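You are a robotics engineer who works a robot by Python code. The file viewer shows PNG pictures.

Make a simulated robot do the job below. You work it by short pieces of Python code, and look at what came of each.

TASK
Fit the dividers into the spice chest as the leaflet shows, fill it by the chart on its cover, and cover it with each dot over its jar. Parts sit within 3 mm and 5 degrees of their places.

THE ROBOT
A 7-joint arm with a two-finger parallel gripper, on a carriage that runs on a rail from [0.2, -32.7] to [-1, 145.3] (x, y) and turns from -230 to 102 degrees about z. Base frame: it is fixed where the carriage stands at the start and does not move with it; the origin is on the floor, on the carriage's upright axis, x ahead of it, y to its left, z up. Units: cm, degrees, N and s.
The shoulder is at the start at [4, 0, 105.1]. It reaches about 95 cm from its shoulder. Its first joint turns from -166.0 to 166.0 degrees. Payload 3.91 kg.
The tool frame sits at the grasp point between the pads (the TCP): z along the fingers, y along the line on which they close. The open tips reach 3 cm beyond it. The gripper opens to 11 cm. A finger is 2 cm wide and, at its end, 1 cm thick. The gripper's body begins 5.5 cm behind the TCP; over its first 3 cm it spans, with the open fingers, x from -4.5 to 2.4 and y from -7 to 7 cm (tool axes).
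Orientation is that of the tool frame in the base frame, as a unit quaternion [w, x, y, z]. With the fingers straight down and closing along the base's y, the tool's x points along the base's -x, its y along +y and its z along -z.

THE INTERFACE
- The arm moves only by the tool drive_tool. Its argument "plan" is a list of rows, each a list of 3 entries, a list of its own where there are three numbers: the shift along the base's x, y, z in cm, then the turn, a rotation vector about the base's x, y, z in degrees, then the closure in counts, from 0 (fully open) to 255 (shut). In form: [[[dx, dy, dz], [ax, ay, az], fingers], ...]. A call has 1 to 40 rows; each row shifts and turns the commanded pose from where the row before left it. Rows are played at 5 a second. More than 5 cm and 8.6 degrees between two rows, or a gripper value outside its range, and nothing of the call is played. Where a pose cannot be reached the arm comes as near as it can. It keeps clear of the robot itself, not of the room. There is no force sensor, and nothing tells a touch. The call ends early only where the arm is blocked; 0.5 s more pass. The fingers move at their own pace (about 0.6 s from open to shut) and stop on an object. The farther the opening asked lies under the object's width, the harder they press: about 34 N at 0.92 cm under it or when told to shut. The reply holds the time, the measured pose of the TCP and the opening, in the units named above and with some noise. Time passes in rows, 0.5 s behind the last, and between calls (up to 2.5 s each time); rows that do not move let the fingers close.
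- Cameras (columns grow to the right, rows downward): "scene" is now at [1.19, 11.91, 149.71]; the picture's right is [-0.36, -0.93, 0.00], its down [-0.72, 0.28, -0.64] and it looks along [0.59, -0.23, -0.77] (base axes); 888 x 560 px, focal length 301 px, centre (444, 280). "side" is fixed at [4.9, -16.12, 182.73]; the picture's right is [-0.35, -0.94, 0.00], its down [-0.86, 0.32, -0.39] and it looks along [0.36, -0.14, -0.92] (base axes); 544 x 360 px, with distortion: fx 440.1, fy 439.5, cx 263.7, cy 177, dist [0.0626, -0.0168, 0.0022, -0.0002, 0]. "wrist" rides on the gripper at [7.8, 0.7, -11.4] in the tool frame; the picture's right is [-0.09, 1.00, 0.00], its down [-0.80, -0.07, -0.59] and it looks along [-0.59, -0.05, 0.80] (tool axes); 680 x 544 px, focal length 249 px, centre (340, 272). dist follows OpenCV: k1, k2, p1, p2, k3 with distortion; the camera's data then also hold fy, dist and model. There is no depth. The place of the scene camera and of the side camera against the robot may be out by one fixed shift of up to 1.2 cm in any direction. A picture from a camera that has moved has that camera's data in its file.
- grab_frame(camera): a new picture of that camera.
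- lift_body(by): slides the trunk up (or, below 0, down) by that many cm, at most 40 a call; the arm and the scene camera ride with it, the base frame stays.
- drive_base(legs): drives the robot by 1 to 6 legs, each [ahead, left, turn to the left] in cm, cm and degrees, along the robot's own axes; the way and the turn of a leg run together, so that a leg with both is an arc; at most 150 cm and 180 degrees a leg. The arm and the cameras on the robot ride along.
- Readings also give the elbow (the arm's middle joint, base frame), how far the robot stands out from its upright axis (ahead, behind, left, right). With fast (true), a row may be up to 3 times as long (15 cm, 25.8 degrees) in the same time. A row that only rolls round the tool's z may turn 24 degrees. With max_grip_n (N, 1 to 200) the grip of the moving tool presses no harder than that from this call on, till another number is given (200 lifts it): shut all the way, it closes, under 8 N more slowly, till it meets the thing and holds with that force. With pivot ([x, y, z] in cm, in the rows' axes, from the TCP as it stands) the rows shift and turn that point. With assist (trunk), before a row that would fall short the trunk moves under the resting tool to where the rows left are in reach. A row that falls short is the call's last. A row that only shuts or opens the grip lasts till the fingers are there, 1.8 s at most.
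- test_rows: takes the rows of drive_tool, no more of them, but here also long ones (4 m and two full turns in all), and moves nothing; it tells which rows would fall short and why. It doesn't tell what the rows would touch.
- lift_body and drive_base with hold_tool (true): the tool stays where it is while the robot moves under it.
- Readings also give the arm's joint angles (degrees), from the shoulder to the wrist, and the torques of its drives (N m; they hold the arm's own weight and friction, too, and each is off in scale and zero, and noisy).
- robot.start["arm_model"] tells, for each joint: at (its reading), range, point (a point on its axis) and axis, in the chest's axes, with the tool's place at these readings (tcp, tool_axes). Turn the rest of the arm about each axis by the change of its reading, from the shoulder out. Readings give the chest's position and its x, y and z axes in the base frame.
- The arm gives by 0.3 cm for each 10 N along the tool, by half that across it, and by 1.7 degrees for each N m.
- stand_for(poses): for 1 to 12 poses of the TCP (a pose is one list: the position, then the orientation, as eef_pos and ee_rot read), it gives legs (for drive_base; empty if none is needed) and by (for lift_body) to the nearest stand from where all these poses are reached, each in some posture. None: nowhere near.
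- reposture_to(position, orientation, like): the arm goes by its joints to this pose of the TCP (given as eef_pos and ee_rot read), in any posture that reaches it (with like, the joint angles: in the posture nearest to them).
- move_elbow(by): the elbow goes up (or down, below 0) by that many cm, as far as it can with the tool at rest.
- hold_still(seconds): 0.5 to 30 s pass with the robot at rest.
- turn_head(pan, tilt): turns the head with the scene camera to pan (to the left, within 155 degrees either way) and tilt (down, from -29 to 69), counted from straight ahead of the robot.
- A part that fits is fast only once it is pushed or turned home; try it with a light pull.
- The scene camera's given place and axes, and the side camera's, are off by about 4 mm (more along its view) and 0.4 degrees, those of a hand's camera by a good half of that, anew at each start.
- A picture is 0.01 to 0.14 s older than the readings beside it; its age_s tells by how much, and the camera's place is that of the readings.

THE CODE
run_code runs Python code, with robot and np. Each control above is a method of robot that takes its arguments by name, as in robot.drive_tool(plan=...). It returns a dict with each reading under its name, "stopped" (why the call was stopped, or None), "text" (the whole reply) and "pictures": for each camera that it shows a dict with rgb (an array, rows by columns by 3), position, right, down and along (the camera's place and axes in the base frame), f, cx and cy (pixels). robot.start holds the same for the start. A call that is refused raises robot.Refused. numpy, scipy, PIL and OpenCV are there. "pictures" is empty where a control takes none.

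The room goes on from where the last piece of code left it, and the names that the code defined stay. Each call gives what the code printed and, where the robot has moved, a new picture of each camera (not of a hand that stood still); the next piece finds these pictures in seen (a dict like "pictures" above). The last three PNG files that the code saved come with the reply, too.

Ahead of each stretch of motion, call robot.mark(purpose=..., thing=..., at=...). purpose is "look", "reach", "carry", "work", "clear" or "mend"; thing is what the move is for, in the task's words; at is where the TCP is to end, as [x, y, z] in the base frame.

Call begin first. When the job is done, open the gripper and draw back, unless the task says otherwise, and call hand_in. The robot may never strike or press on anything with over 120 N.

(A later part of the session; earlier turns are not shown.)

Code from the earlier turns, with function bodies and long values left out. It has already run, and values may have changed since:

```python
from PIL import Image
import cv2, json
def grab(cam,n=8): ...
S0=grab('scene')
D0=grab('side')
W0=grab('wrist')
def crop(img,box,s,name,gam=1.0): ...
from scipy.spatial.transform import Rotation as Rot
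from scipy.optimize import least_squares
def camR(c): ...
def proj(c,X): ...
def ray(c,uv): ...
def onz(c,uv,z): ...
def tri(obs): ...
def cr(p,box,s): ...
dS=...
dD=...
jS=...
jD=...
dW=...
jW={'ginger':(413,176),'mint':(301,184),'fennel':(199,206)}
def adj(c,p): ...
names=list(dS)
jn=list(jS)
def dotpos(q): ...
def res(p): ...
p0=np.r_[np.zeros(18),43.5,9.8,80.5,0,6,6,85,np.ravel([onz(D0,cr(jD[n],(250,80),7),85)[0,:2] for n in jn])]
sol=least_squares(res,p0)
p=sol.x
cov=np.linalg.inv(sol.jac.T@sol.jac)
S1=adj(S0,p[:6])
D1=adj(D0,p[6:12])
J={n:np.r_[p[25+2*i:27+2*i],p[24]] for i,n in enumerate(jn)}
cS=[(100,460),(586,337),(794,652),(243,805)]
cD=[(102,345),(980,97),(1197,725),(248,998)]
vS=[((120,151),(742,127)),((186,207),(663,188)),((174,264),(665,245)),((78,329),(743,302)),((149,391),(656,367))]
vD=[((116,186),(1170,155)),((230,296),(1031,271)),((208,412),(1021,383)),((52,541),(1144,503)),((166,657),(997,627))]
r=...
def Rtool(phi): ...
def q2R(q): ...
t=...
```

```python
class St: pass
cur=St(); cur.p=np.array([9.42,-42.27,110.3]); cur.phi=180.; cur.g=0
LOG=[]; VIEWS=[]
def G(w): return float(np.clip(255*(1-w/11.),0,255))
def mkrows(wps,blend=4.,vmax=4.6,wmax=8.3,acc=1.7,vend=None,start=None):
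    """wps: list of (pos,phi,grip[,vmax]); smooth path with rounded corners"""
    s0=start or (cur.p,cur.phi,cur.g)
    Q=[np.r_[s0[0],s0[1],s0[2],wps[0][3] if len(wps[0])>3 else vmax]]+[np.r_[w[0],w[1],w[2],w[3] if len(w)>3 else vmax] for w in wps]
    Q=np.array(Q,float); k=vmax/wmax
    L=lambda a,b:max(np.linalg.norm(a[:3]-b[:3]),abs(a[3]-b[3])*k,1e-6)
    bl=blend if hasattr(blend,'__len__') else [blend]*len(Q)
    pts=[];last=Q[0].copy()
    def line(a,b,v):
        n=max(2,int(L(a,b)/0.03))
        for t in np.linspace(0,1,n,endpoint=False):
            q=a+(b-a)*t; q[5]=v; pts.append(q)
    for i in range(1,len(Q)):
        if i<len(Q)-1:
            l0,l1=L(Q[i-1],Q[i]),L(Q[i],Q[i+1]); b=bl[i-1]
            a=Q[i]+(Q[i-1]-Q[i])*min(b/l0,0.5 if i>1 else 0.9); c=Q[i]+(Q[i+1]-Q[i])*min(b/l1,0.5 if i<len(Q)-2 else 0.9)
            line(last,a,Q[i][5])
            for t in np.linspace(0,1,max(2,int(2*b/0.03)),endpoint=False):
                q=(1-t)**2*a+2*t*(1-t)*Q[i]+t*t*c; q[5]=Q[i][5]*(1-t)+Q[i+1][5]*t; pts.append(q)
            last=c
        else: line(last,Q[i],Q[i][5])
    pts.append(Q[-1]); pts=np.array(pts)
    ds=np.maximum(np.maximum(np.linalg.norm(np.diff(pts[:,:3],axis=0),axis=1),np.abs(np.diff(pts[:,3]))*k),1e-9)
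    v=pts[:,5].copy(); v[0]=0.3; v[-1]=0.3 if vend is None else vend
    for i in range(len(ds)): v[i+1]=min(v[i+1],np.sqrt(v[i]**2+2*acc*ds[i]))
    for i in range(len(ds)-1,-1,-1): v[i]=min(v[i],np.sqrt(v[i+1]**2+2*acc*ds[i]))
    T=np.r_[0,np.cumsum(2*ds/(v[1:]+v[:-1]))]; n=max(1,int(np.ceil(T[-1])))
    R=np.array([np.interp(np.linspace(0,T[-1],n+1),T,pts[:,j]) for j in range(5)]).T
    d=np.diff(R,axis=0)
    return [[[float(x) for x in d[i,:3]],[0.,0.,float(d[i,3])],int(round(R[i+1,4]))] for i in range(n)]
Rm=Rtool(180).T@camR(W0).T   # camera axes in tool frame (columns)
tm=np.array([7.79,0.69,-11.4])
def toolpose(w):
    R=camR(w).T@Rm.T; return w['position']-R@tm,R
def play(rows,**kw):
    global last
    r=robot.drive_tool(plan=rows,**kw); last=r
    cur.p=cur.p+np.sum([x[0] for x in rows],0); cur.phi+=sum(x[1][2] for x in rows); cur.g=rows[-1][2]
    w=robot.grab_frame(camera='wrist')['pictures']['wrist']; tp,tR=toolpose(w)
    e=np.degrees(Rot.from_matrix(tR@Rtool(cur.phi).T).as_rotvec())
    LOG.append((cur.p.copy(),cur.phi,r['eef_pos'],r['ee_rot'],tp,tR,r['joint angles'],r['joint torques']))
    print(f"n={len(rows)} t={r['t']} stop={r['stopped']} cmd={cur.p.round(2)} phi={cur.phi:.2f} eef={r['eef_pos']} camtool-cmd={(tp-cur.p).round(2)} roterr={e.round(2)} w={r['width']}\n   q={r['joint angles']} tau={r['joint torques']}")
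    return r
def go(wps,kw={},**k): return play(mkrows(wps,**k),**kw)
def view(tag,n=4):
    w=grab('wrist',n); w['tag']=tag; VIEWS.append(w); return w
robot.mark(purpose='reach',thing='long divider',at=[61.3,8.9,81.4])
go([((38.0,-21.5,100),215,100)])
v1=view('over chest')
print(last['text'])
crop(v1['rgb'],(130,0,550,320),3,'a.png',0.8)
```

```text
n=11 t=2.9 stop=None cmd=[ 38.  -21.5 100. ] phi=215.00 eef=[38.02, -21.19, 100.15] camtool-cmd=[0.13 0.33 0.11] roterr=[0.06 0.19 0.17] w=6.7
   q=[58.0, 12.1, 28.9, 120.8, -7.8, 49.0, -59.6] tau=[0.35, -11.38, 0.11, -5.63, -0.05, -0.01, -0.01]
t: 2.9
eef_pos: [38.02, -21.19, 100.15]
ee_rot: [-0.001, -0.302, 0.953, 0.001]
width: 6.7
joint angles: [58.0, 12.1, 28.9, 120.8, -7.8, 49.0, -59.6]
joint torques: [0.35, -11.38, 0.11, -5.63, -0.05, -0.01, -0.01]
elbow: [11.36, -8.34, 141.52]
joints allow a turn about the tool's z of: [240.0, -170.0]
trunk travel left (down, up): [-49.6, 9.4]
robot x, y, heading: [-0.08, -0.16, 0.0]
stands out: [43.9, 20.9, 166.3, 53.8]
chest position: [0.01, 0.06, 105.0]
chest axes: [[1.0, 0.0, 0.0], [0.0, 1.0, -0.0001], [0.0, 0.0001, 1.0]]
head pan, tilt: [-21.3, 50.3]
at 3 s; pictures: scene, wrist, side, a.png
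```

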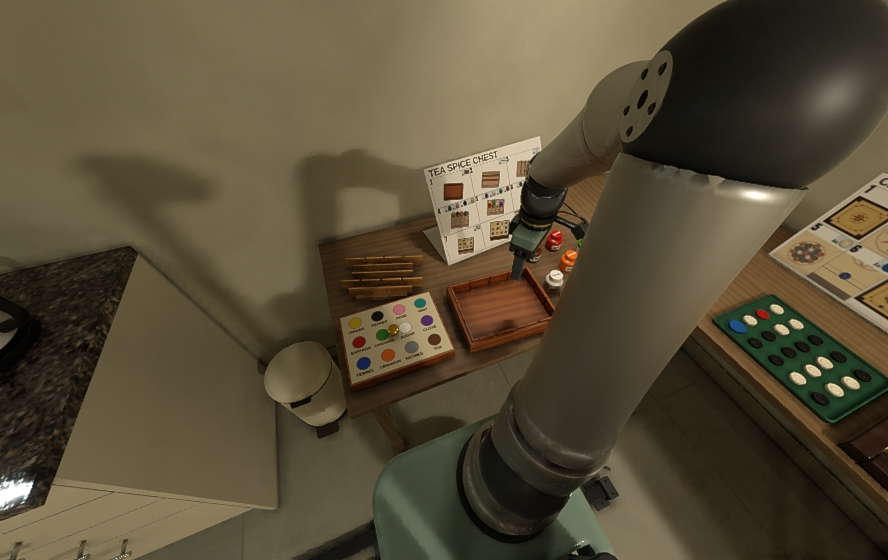

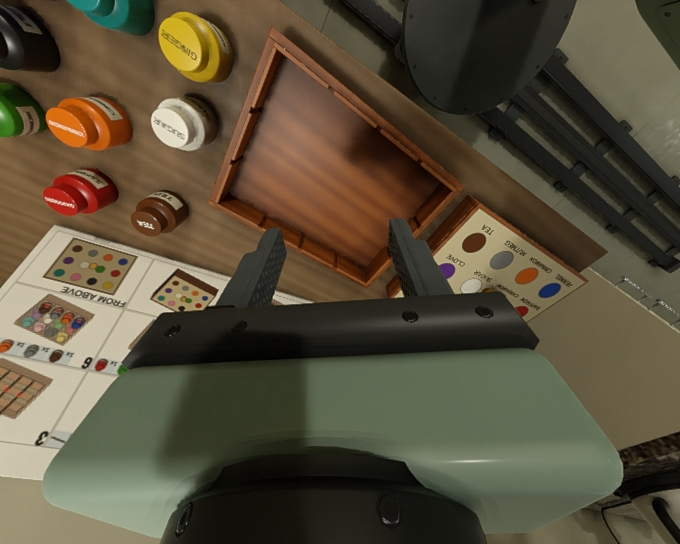

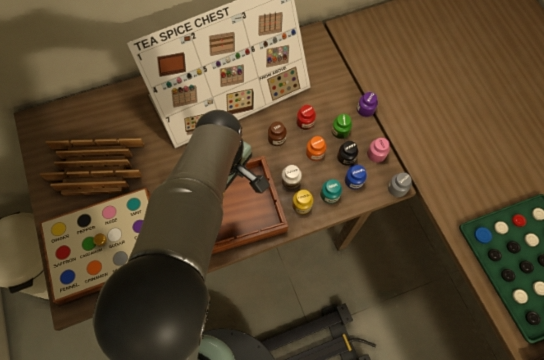

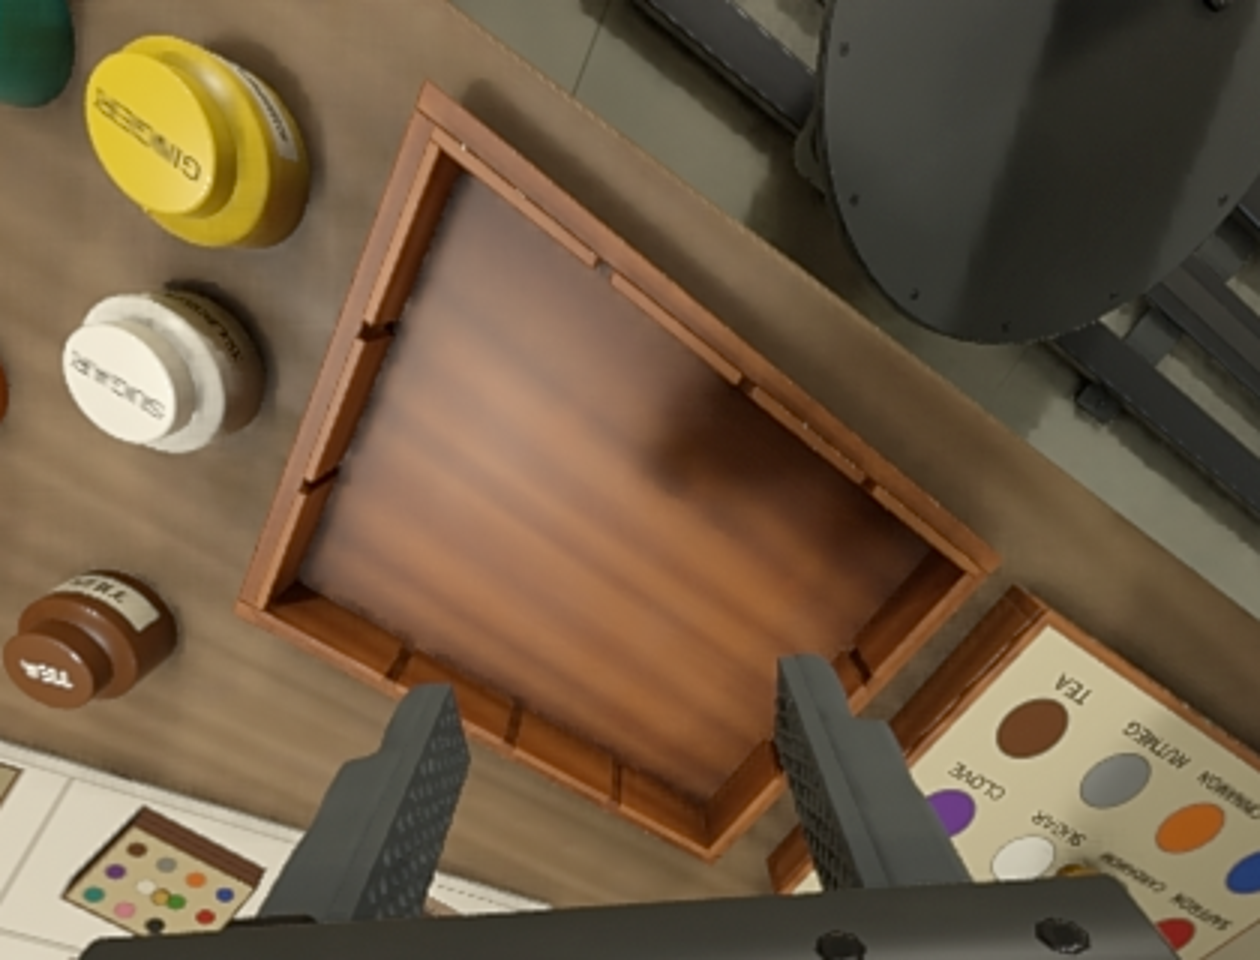

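```python
crop(v1['rgb'],(0,220,240,480),5,'b.png',1.0)
go([((59.5,7.0,93),250,200),((61.3,8.7,88.5),251.5,G(2.2))],blend=3)
v2=view('over div4')
crop(v2['rgb'],(130,0,550,320),3,'a.png',0.7)
```

```text
n=12 t=5.8 stop=None cmd=[61.3  8.7 88.5] phi=251.50 eef=[61.27, 8.74, 88.52] camtool-cmd=[ 0.02  0.17 -0.05] roterr=[ 0.09  0.12 -0.16] w=2.32
   q=[13.0, 47.7, 32.8, 88.9, -30.2, 52.4, -41.3] tau=[0.98, -21.63, 4.28, -5.17, -0.03, -0.02, 0.02]
at 6 s; pictures: scene, wrist, side, b.png, a.png
```

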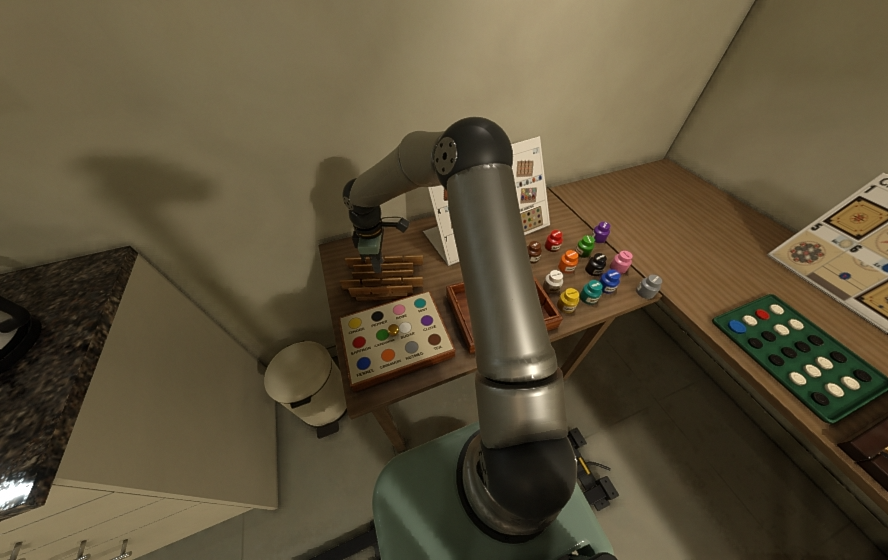

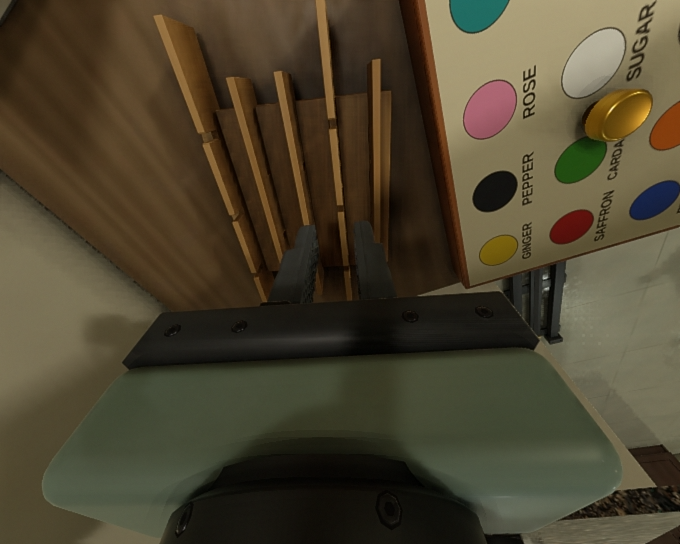

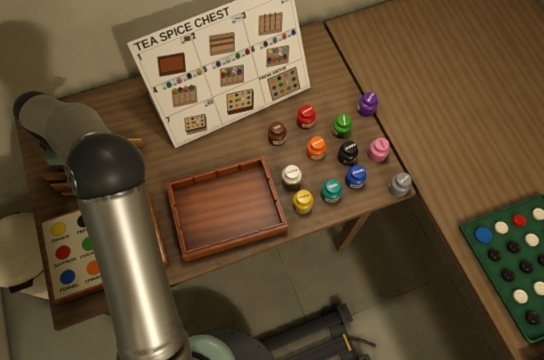

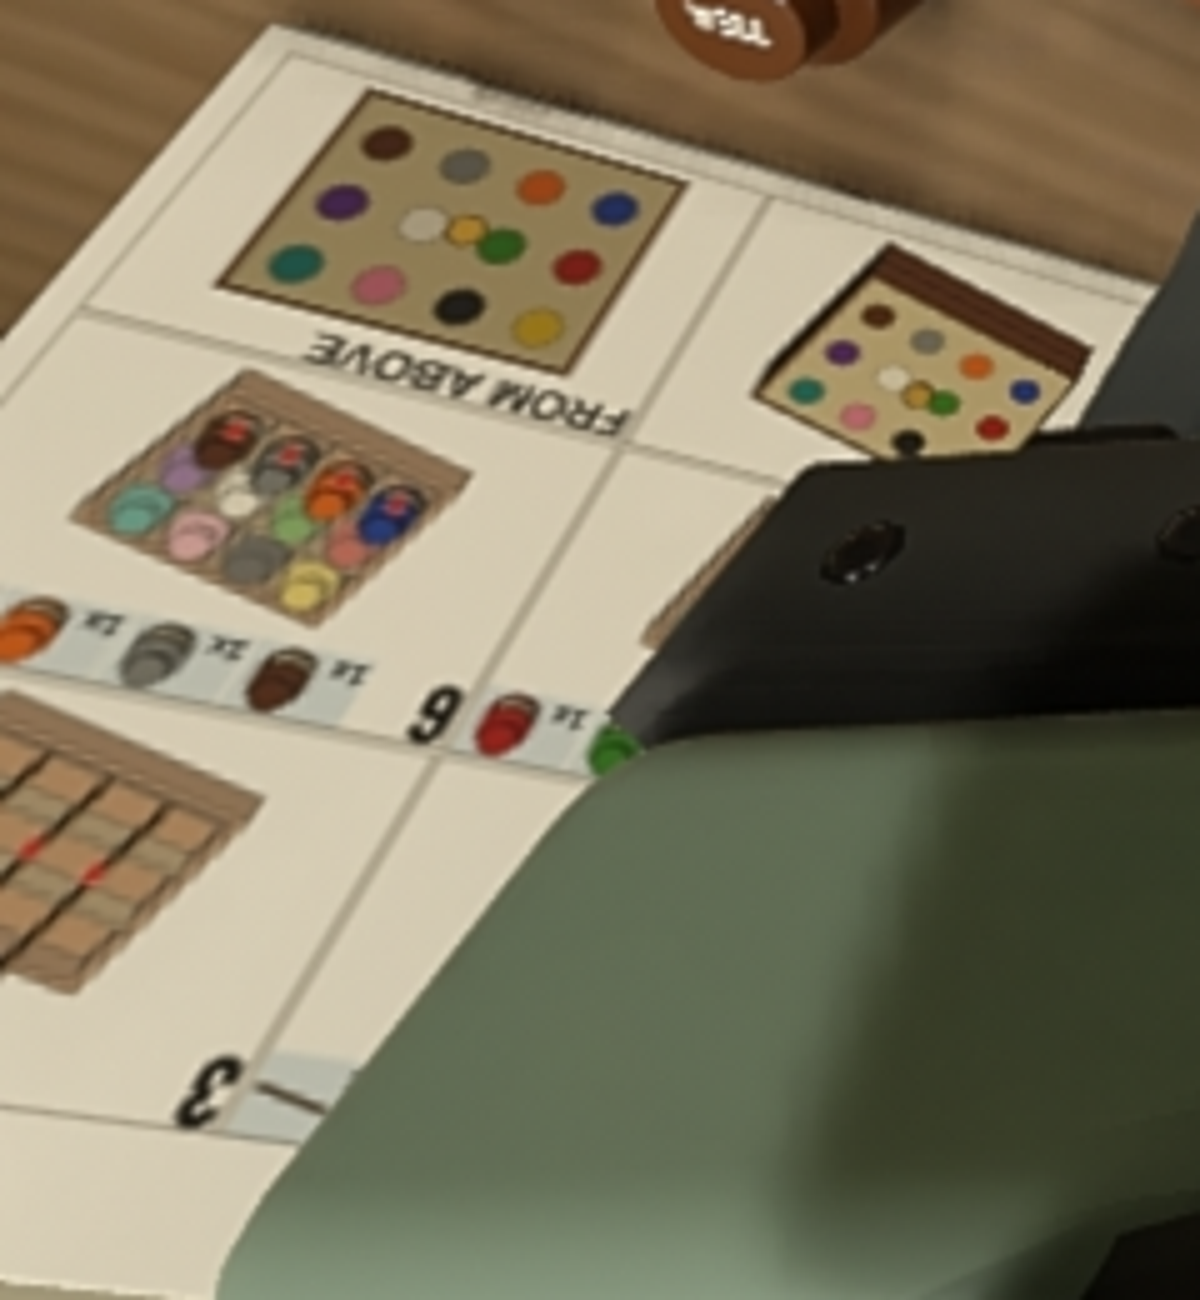

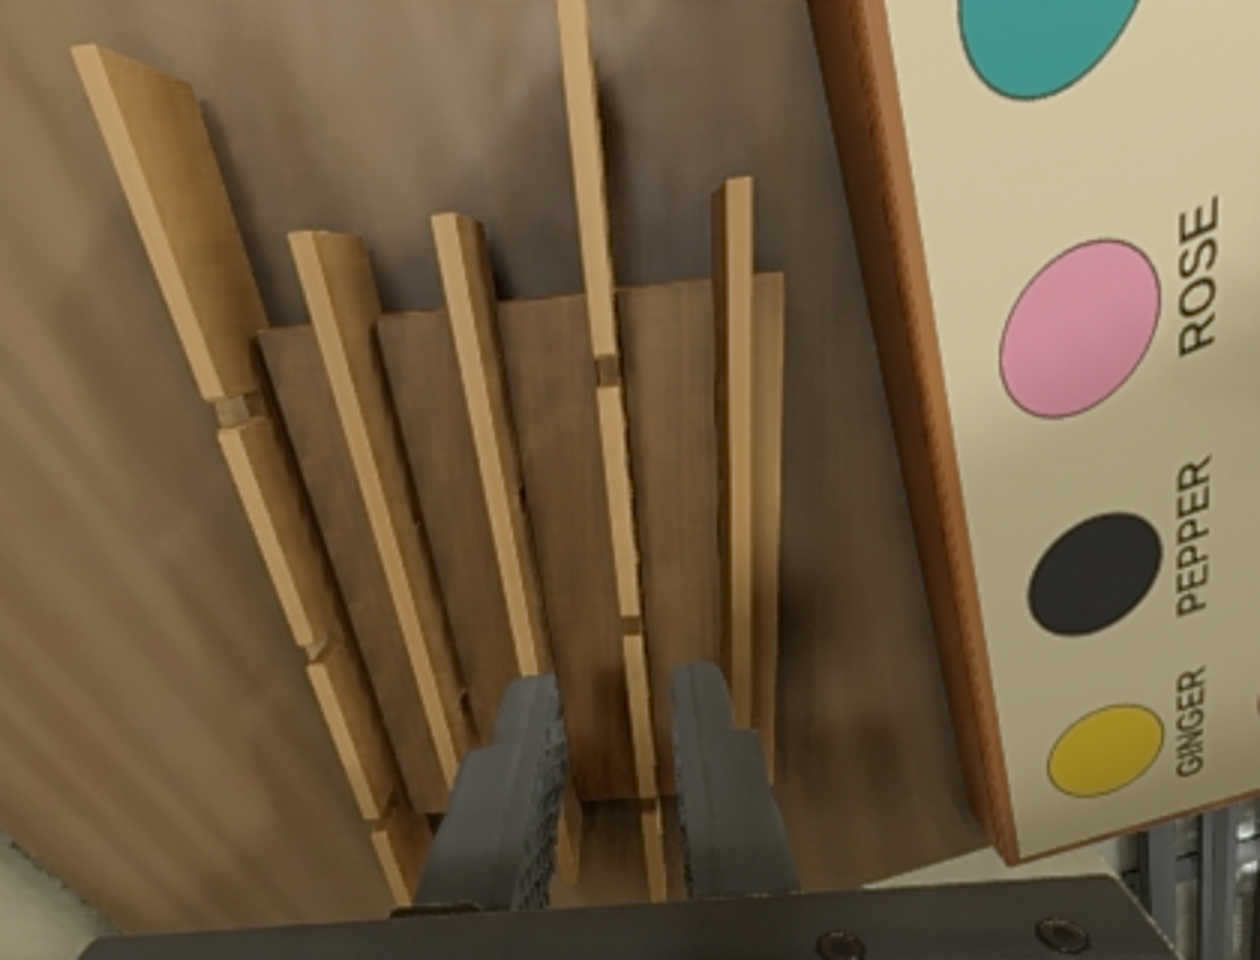

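```python
from scipy.ndimage import map_coordinates, gaussian_filter1d
W0['tag']='start'
def samp(c,uv):
    im=c['f32'] if 'f32' in c else c['rgb'].astype(np.float32)
    return np.stack([map_coordinates(im[:,:,k],[uv[:,1]-.5,uv[:,0]-.5],order=1,mode='nearest') for k in range(3)],1)
def circfit(c,X0,r,dr=0.7,iters=3,angs=None,ret=False):
    X=np.array(X0,float); H,Wd=c['rgb'].shape[:2]
    for it in range(iters):
        pts=[]; rs=np.linspace(r-dr,r+dr,61)
        for a in (np.radians(np.arange(0,360,6)) if angs is None else np.radians(angs)):
            u=np.array([np.cos(a),np.sin(a),0]); uv=proj(c,X+rs[:,None]*u)
            if uv.min()<1 or uv[:,0].max()>Wd-1 or uv[:,1].max()>H-1: continue
            s=samp(c,uv); pl=np.linalg.norm(uv[-1]-uv[0])/60
            g=np.linalg.norm(gaussian_filter1d(s,0.6/pl,axis=0,order=1,mode='nearest'),axis=1); i=np.argmax(g)
            if 0<i<60: pts.append((X+rs[i]*u)[:2])
        pts=np.array(pts)
        s=least_squares(lambda q:np.linalg.norm(pts-q[:2],axis=1)-q[2],[X[0],X[1],r],loss='cauchy',f_scale=0.03)
        X[:2]=s.x[:2]; r=s.x[2]; dr=max(dr*0.6,0.3)
    return X,r,np.median(np.abs(s.fun)),len(pts)
dp0=dotpos(p[18:24])
OBS=[]  # (view key, point name, uv, sigma)
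CAM={'S0':S0,'D0':D0,'W0':W0,'v1':v1,'v2':v2}
vis={'S0':names,'D0':names,'W0':list(dW),'v1':['tea','nutmeg','cinnamon','fennel'],'v2':['rose','pepper','ginger','sugar','saffron','fennel','cardamom','mint']}
for k in vis:
    c={'S0':S1,'D0':D1}.get(k,CAM[k])
    for n in vis[k]:
        X,r,e,m=circfit(c,dp0[n],1.55)
        print(k,n,(X-dp0[n]).round(2),round(r,2),round(e,3),m)
        OBS.append((k,'dot_'+n,proj(c,X)[0],0.15))
def zoom(c,box,s,name,pts=None,lines=None,gam=0.7,grid=10):
    from PIL import ImageDraw
    a=(255*(np.clip(c.get('f32',c['rgb']),0,255)/255.)**gam).astype(np.uint8)
    im=Image.fromarray(a).crop(box); im=im.resize((int(im.width*s),int(im.height*s)),Image.BICUBIC); d=ImageDraw.Draw(im)
    T=lambda uv:(np.atleast_2d(uv)-box[:2])*s
    if pts is not None:
        for u in T(proj(c,pts)): d.line([u[0]-4,u[1],u[0]+4,u[1]],fill=(0,255,255)); d.line([u[0],u[1]-4,u[0],u[1]+4],fill=(0,255,255))
    for l in (lines or []):
        d.line([tuple(x) for x in T(proj(c,l))],fill=(0,255,0))
    im.save(name)
zoom(v1,(200,20,340,160),9,'a.png'); zoom(v1,(200,150,400,300),6,'b.png'); zoom(v1,(330,100,480,290),7,'c.png')
```

```text
S0 ginger [-0.04 -0.03  0.  ] 1.81 0.031 60
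S0 pepper [-0.04 -0.01  0.  ] 1.63 0.02 60
S0 rose [-0.01  0.    0.  ] 1.78 0.025 60
S0 mint [-0.02  0.01  0.  ] 1.68 0.022 60
S0 saffron [-0.03 -0.    0.  ] 1.67 0.017 60
S0 cardamom [-0.03  0.    0.  ] 1.7 0.022 60
S0 sugar [-0.06  0.03  0.  ] 1.54 0.033 60
S0 clove [-0.02 -0.    0.  ] 1.67 0.021 60
S0 fennel [-0.04 -0.    0.  ] 1.67 0.013 60
S0 cinnamon [-0.04  0.02  0.  ] 1.73 0.02 60
S0 nutmeg [-0.02  0.01  0.  ] 1.74 0.019 60
S0 tea [-0.02  0.    0.  ] 1.66 0.014 60
D0 ginger [-0.02  0.02  0.  ] 1.79 0.011 60
D0 pepper [-0.03  0.02  0.  ] 1.65 0.01 60
D0 rose [-0.02  0.02  0.  ] 1.78 0.018 60
D0 mint [-0.03  0.01  0.  ] 1.69 0.009 60
D0 saffron [-0.03  0.02  0.  ] 1.69 0.01 60
D0 cardamom [-0.05  0.01  0.  ] 1.7 0.017 60
D0 sugar [-0.03  0.02  0.  ] 1.54 0.014 60
D0 clove [-0.02  0.01  0.  ] 1.67 0.01 60
D0 fennel [-0.04  0.02  0.  ] 1.68 0.01 60
D0 cinnamon [-0.04  0.02  0.  ] 1.73 0.011 60
D0 nutmeg [-0.02  0.01  0.  ] 1.75 0.013 60
D0 tea [-0.04  0.    0.  ] 1.67 0.01 60
W0 ginger [0.1  0.22 0.  ] 1.83 0.029 60
W0 pepper [0.07 0.19 0.  ] 1.61 0.015 60
W0 rose [0.08 0.17 0.  ] 1.79 0.024 60
W0 saffron [0.05 0.16 0.  ] 1.65 0.024 60
W0 sugar [0.04 0.17 0.  ] 1.54 0.017 60
W0 clove [0.06 0.13 0.  ] 1.67 0.015 60
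W0 fennel [0.01 0.17 0.  ] 1.66 0.015 60
W0 cinnamon [0.02 0.15 0.  ] 1.72 0.013 60
W0 nutmeg [0.04 0.14 0.  ] 1.74 0.011 60
W0 tea [0.06 0.11 0.  ] 1.66 0.014 60
v1 tea [-0.04  0.26  0.  ] 1.69 0.009 60
v1 nutmeg [-0.07  0.3   0.  ] 1.75 0.012 60
v1 cinnamon [-0.09  0.32  0.  ] 1.74 0.01 60
v1 fennel [-0.13  0.36  0.  ] 1.69 0.012 60
v2 rose [-0.25  0.13  0.  ] 1.76 0.009 60
v2 pepper [-0.27  0.19  0.  ] 1.72 0.009 60
v2 ginger [-0.3   0.27  0.  ] 1.78 0.009 60
v2 sugar [-0.33  0.1   0.  ] 1.66 0.01 60
v2 saffron [-0.39  0.24  0.  ] 1.73 0.009 60
v2 fennel [-0.49  0.23  0.  ] 1.73 0.009 48
v2 cardamom [-0.36  0.17  0.  ] 1.75 0.009 60
v2 mint [-0.22  0.02  0.  ] 1.76 0.003 25
at 6 s; pictures: a.png, b.png, c.png
```

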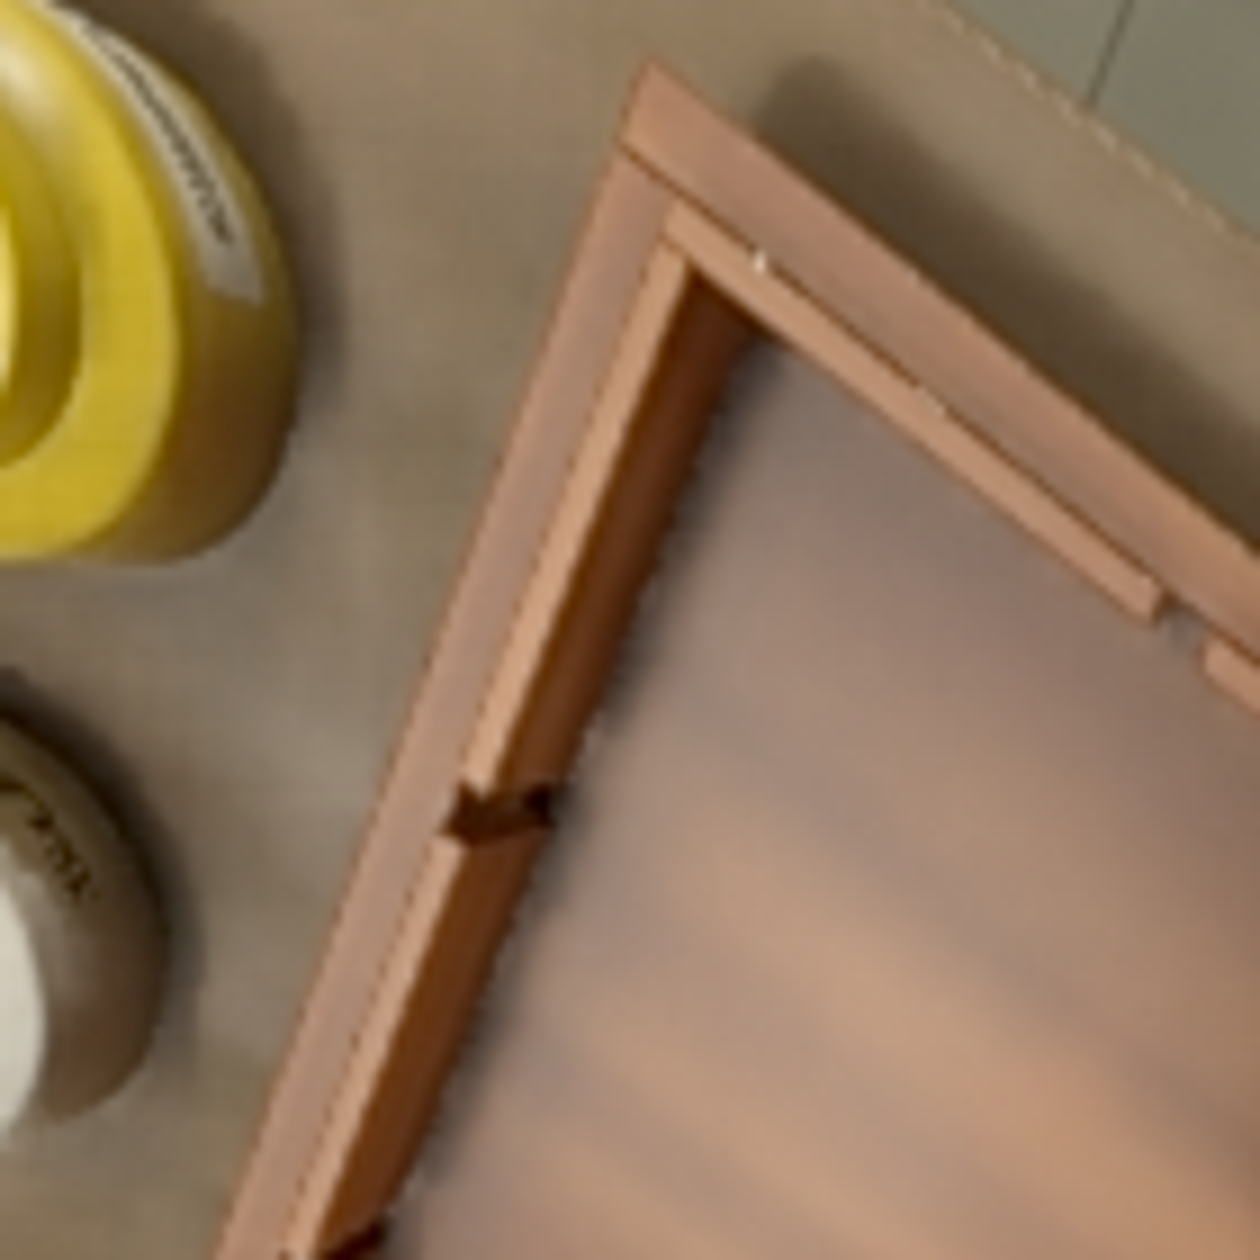

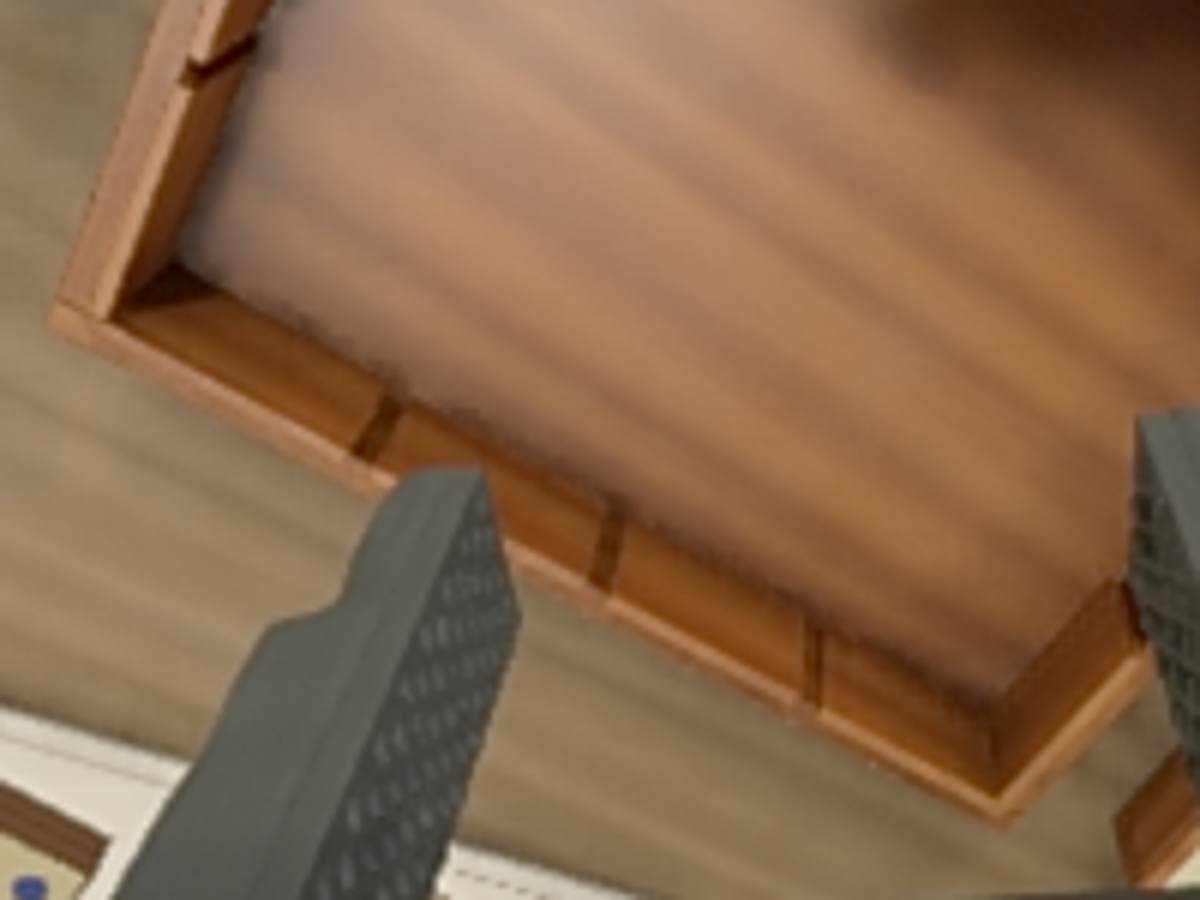

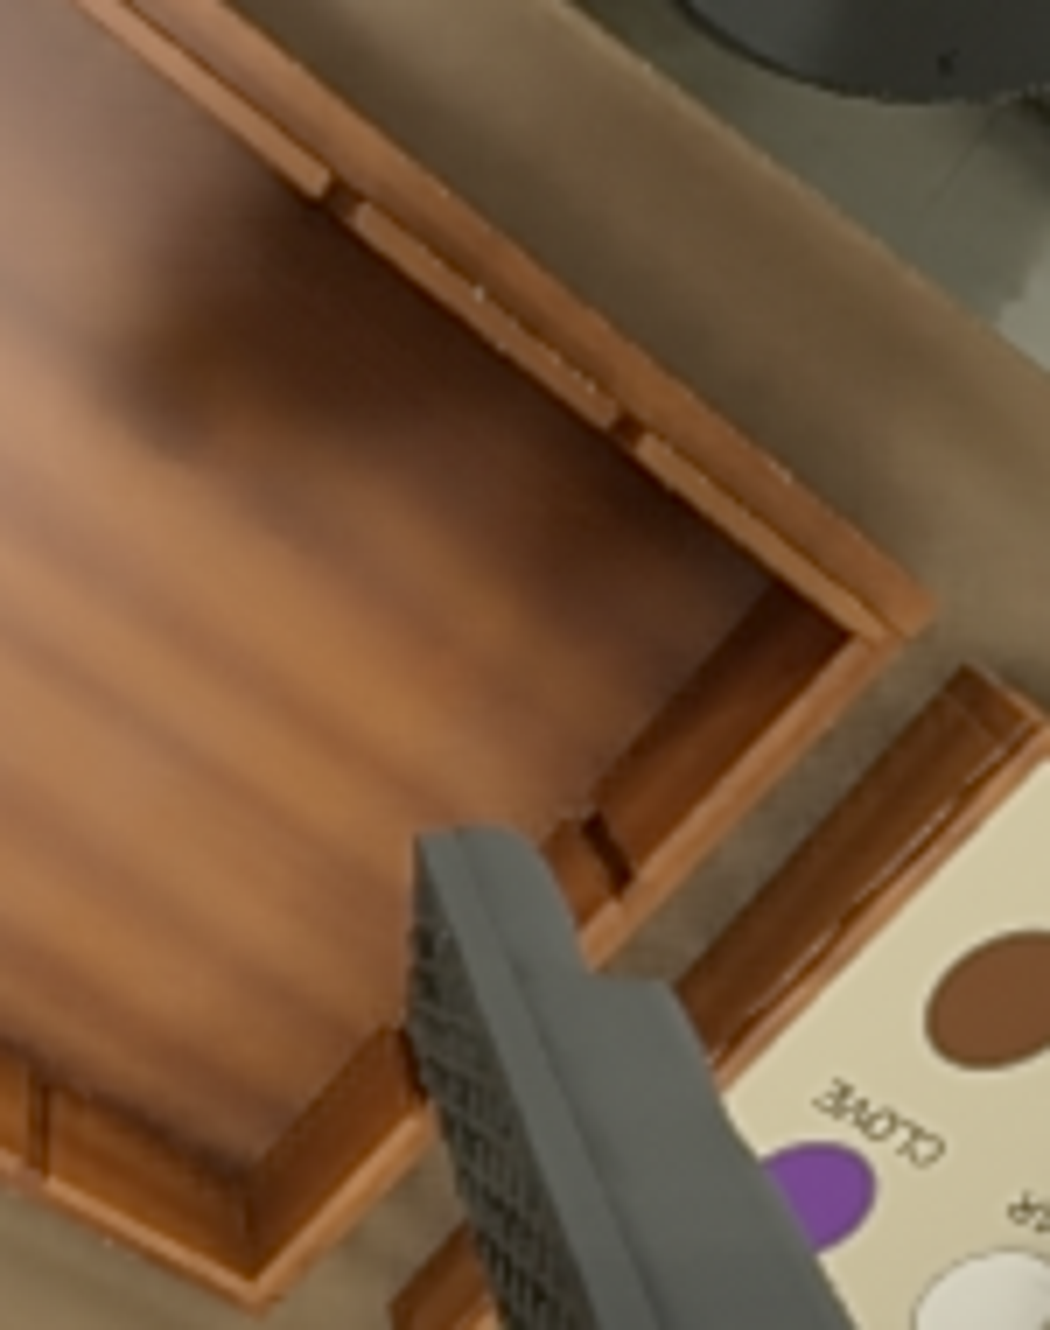

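```python
zoom(v2,(145,0,405,150),5,'a.png',gam=.6); zoom(v2,(210,150,410,310),7,'b.png',gam=.6); zoom(W0,(220,200,460,280),6,'c.png',gam=.6)
```

```text
at 6 s; pictures: a.png, b.png, c.png
```

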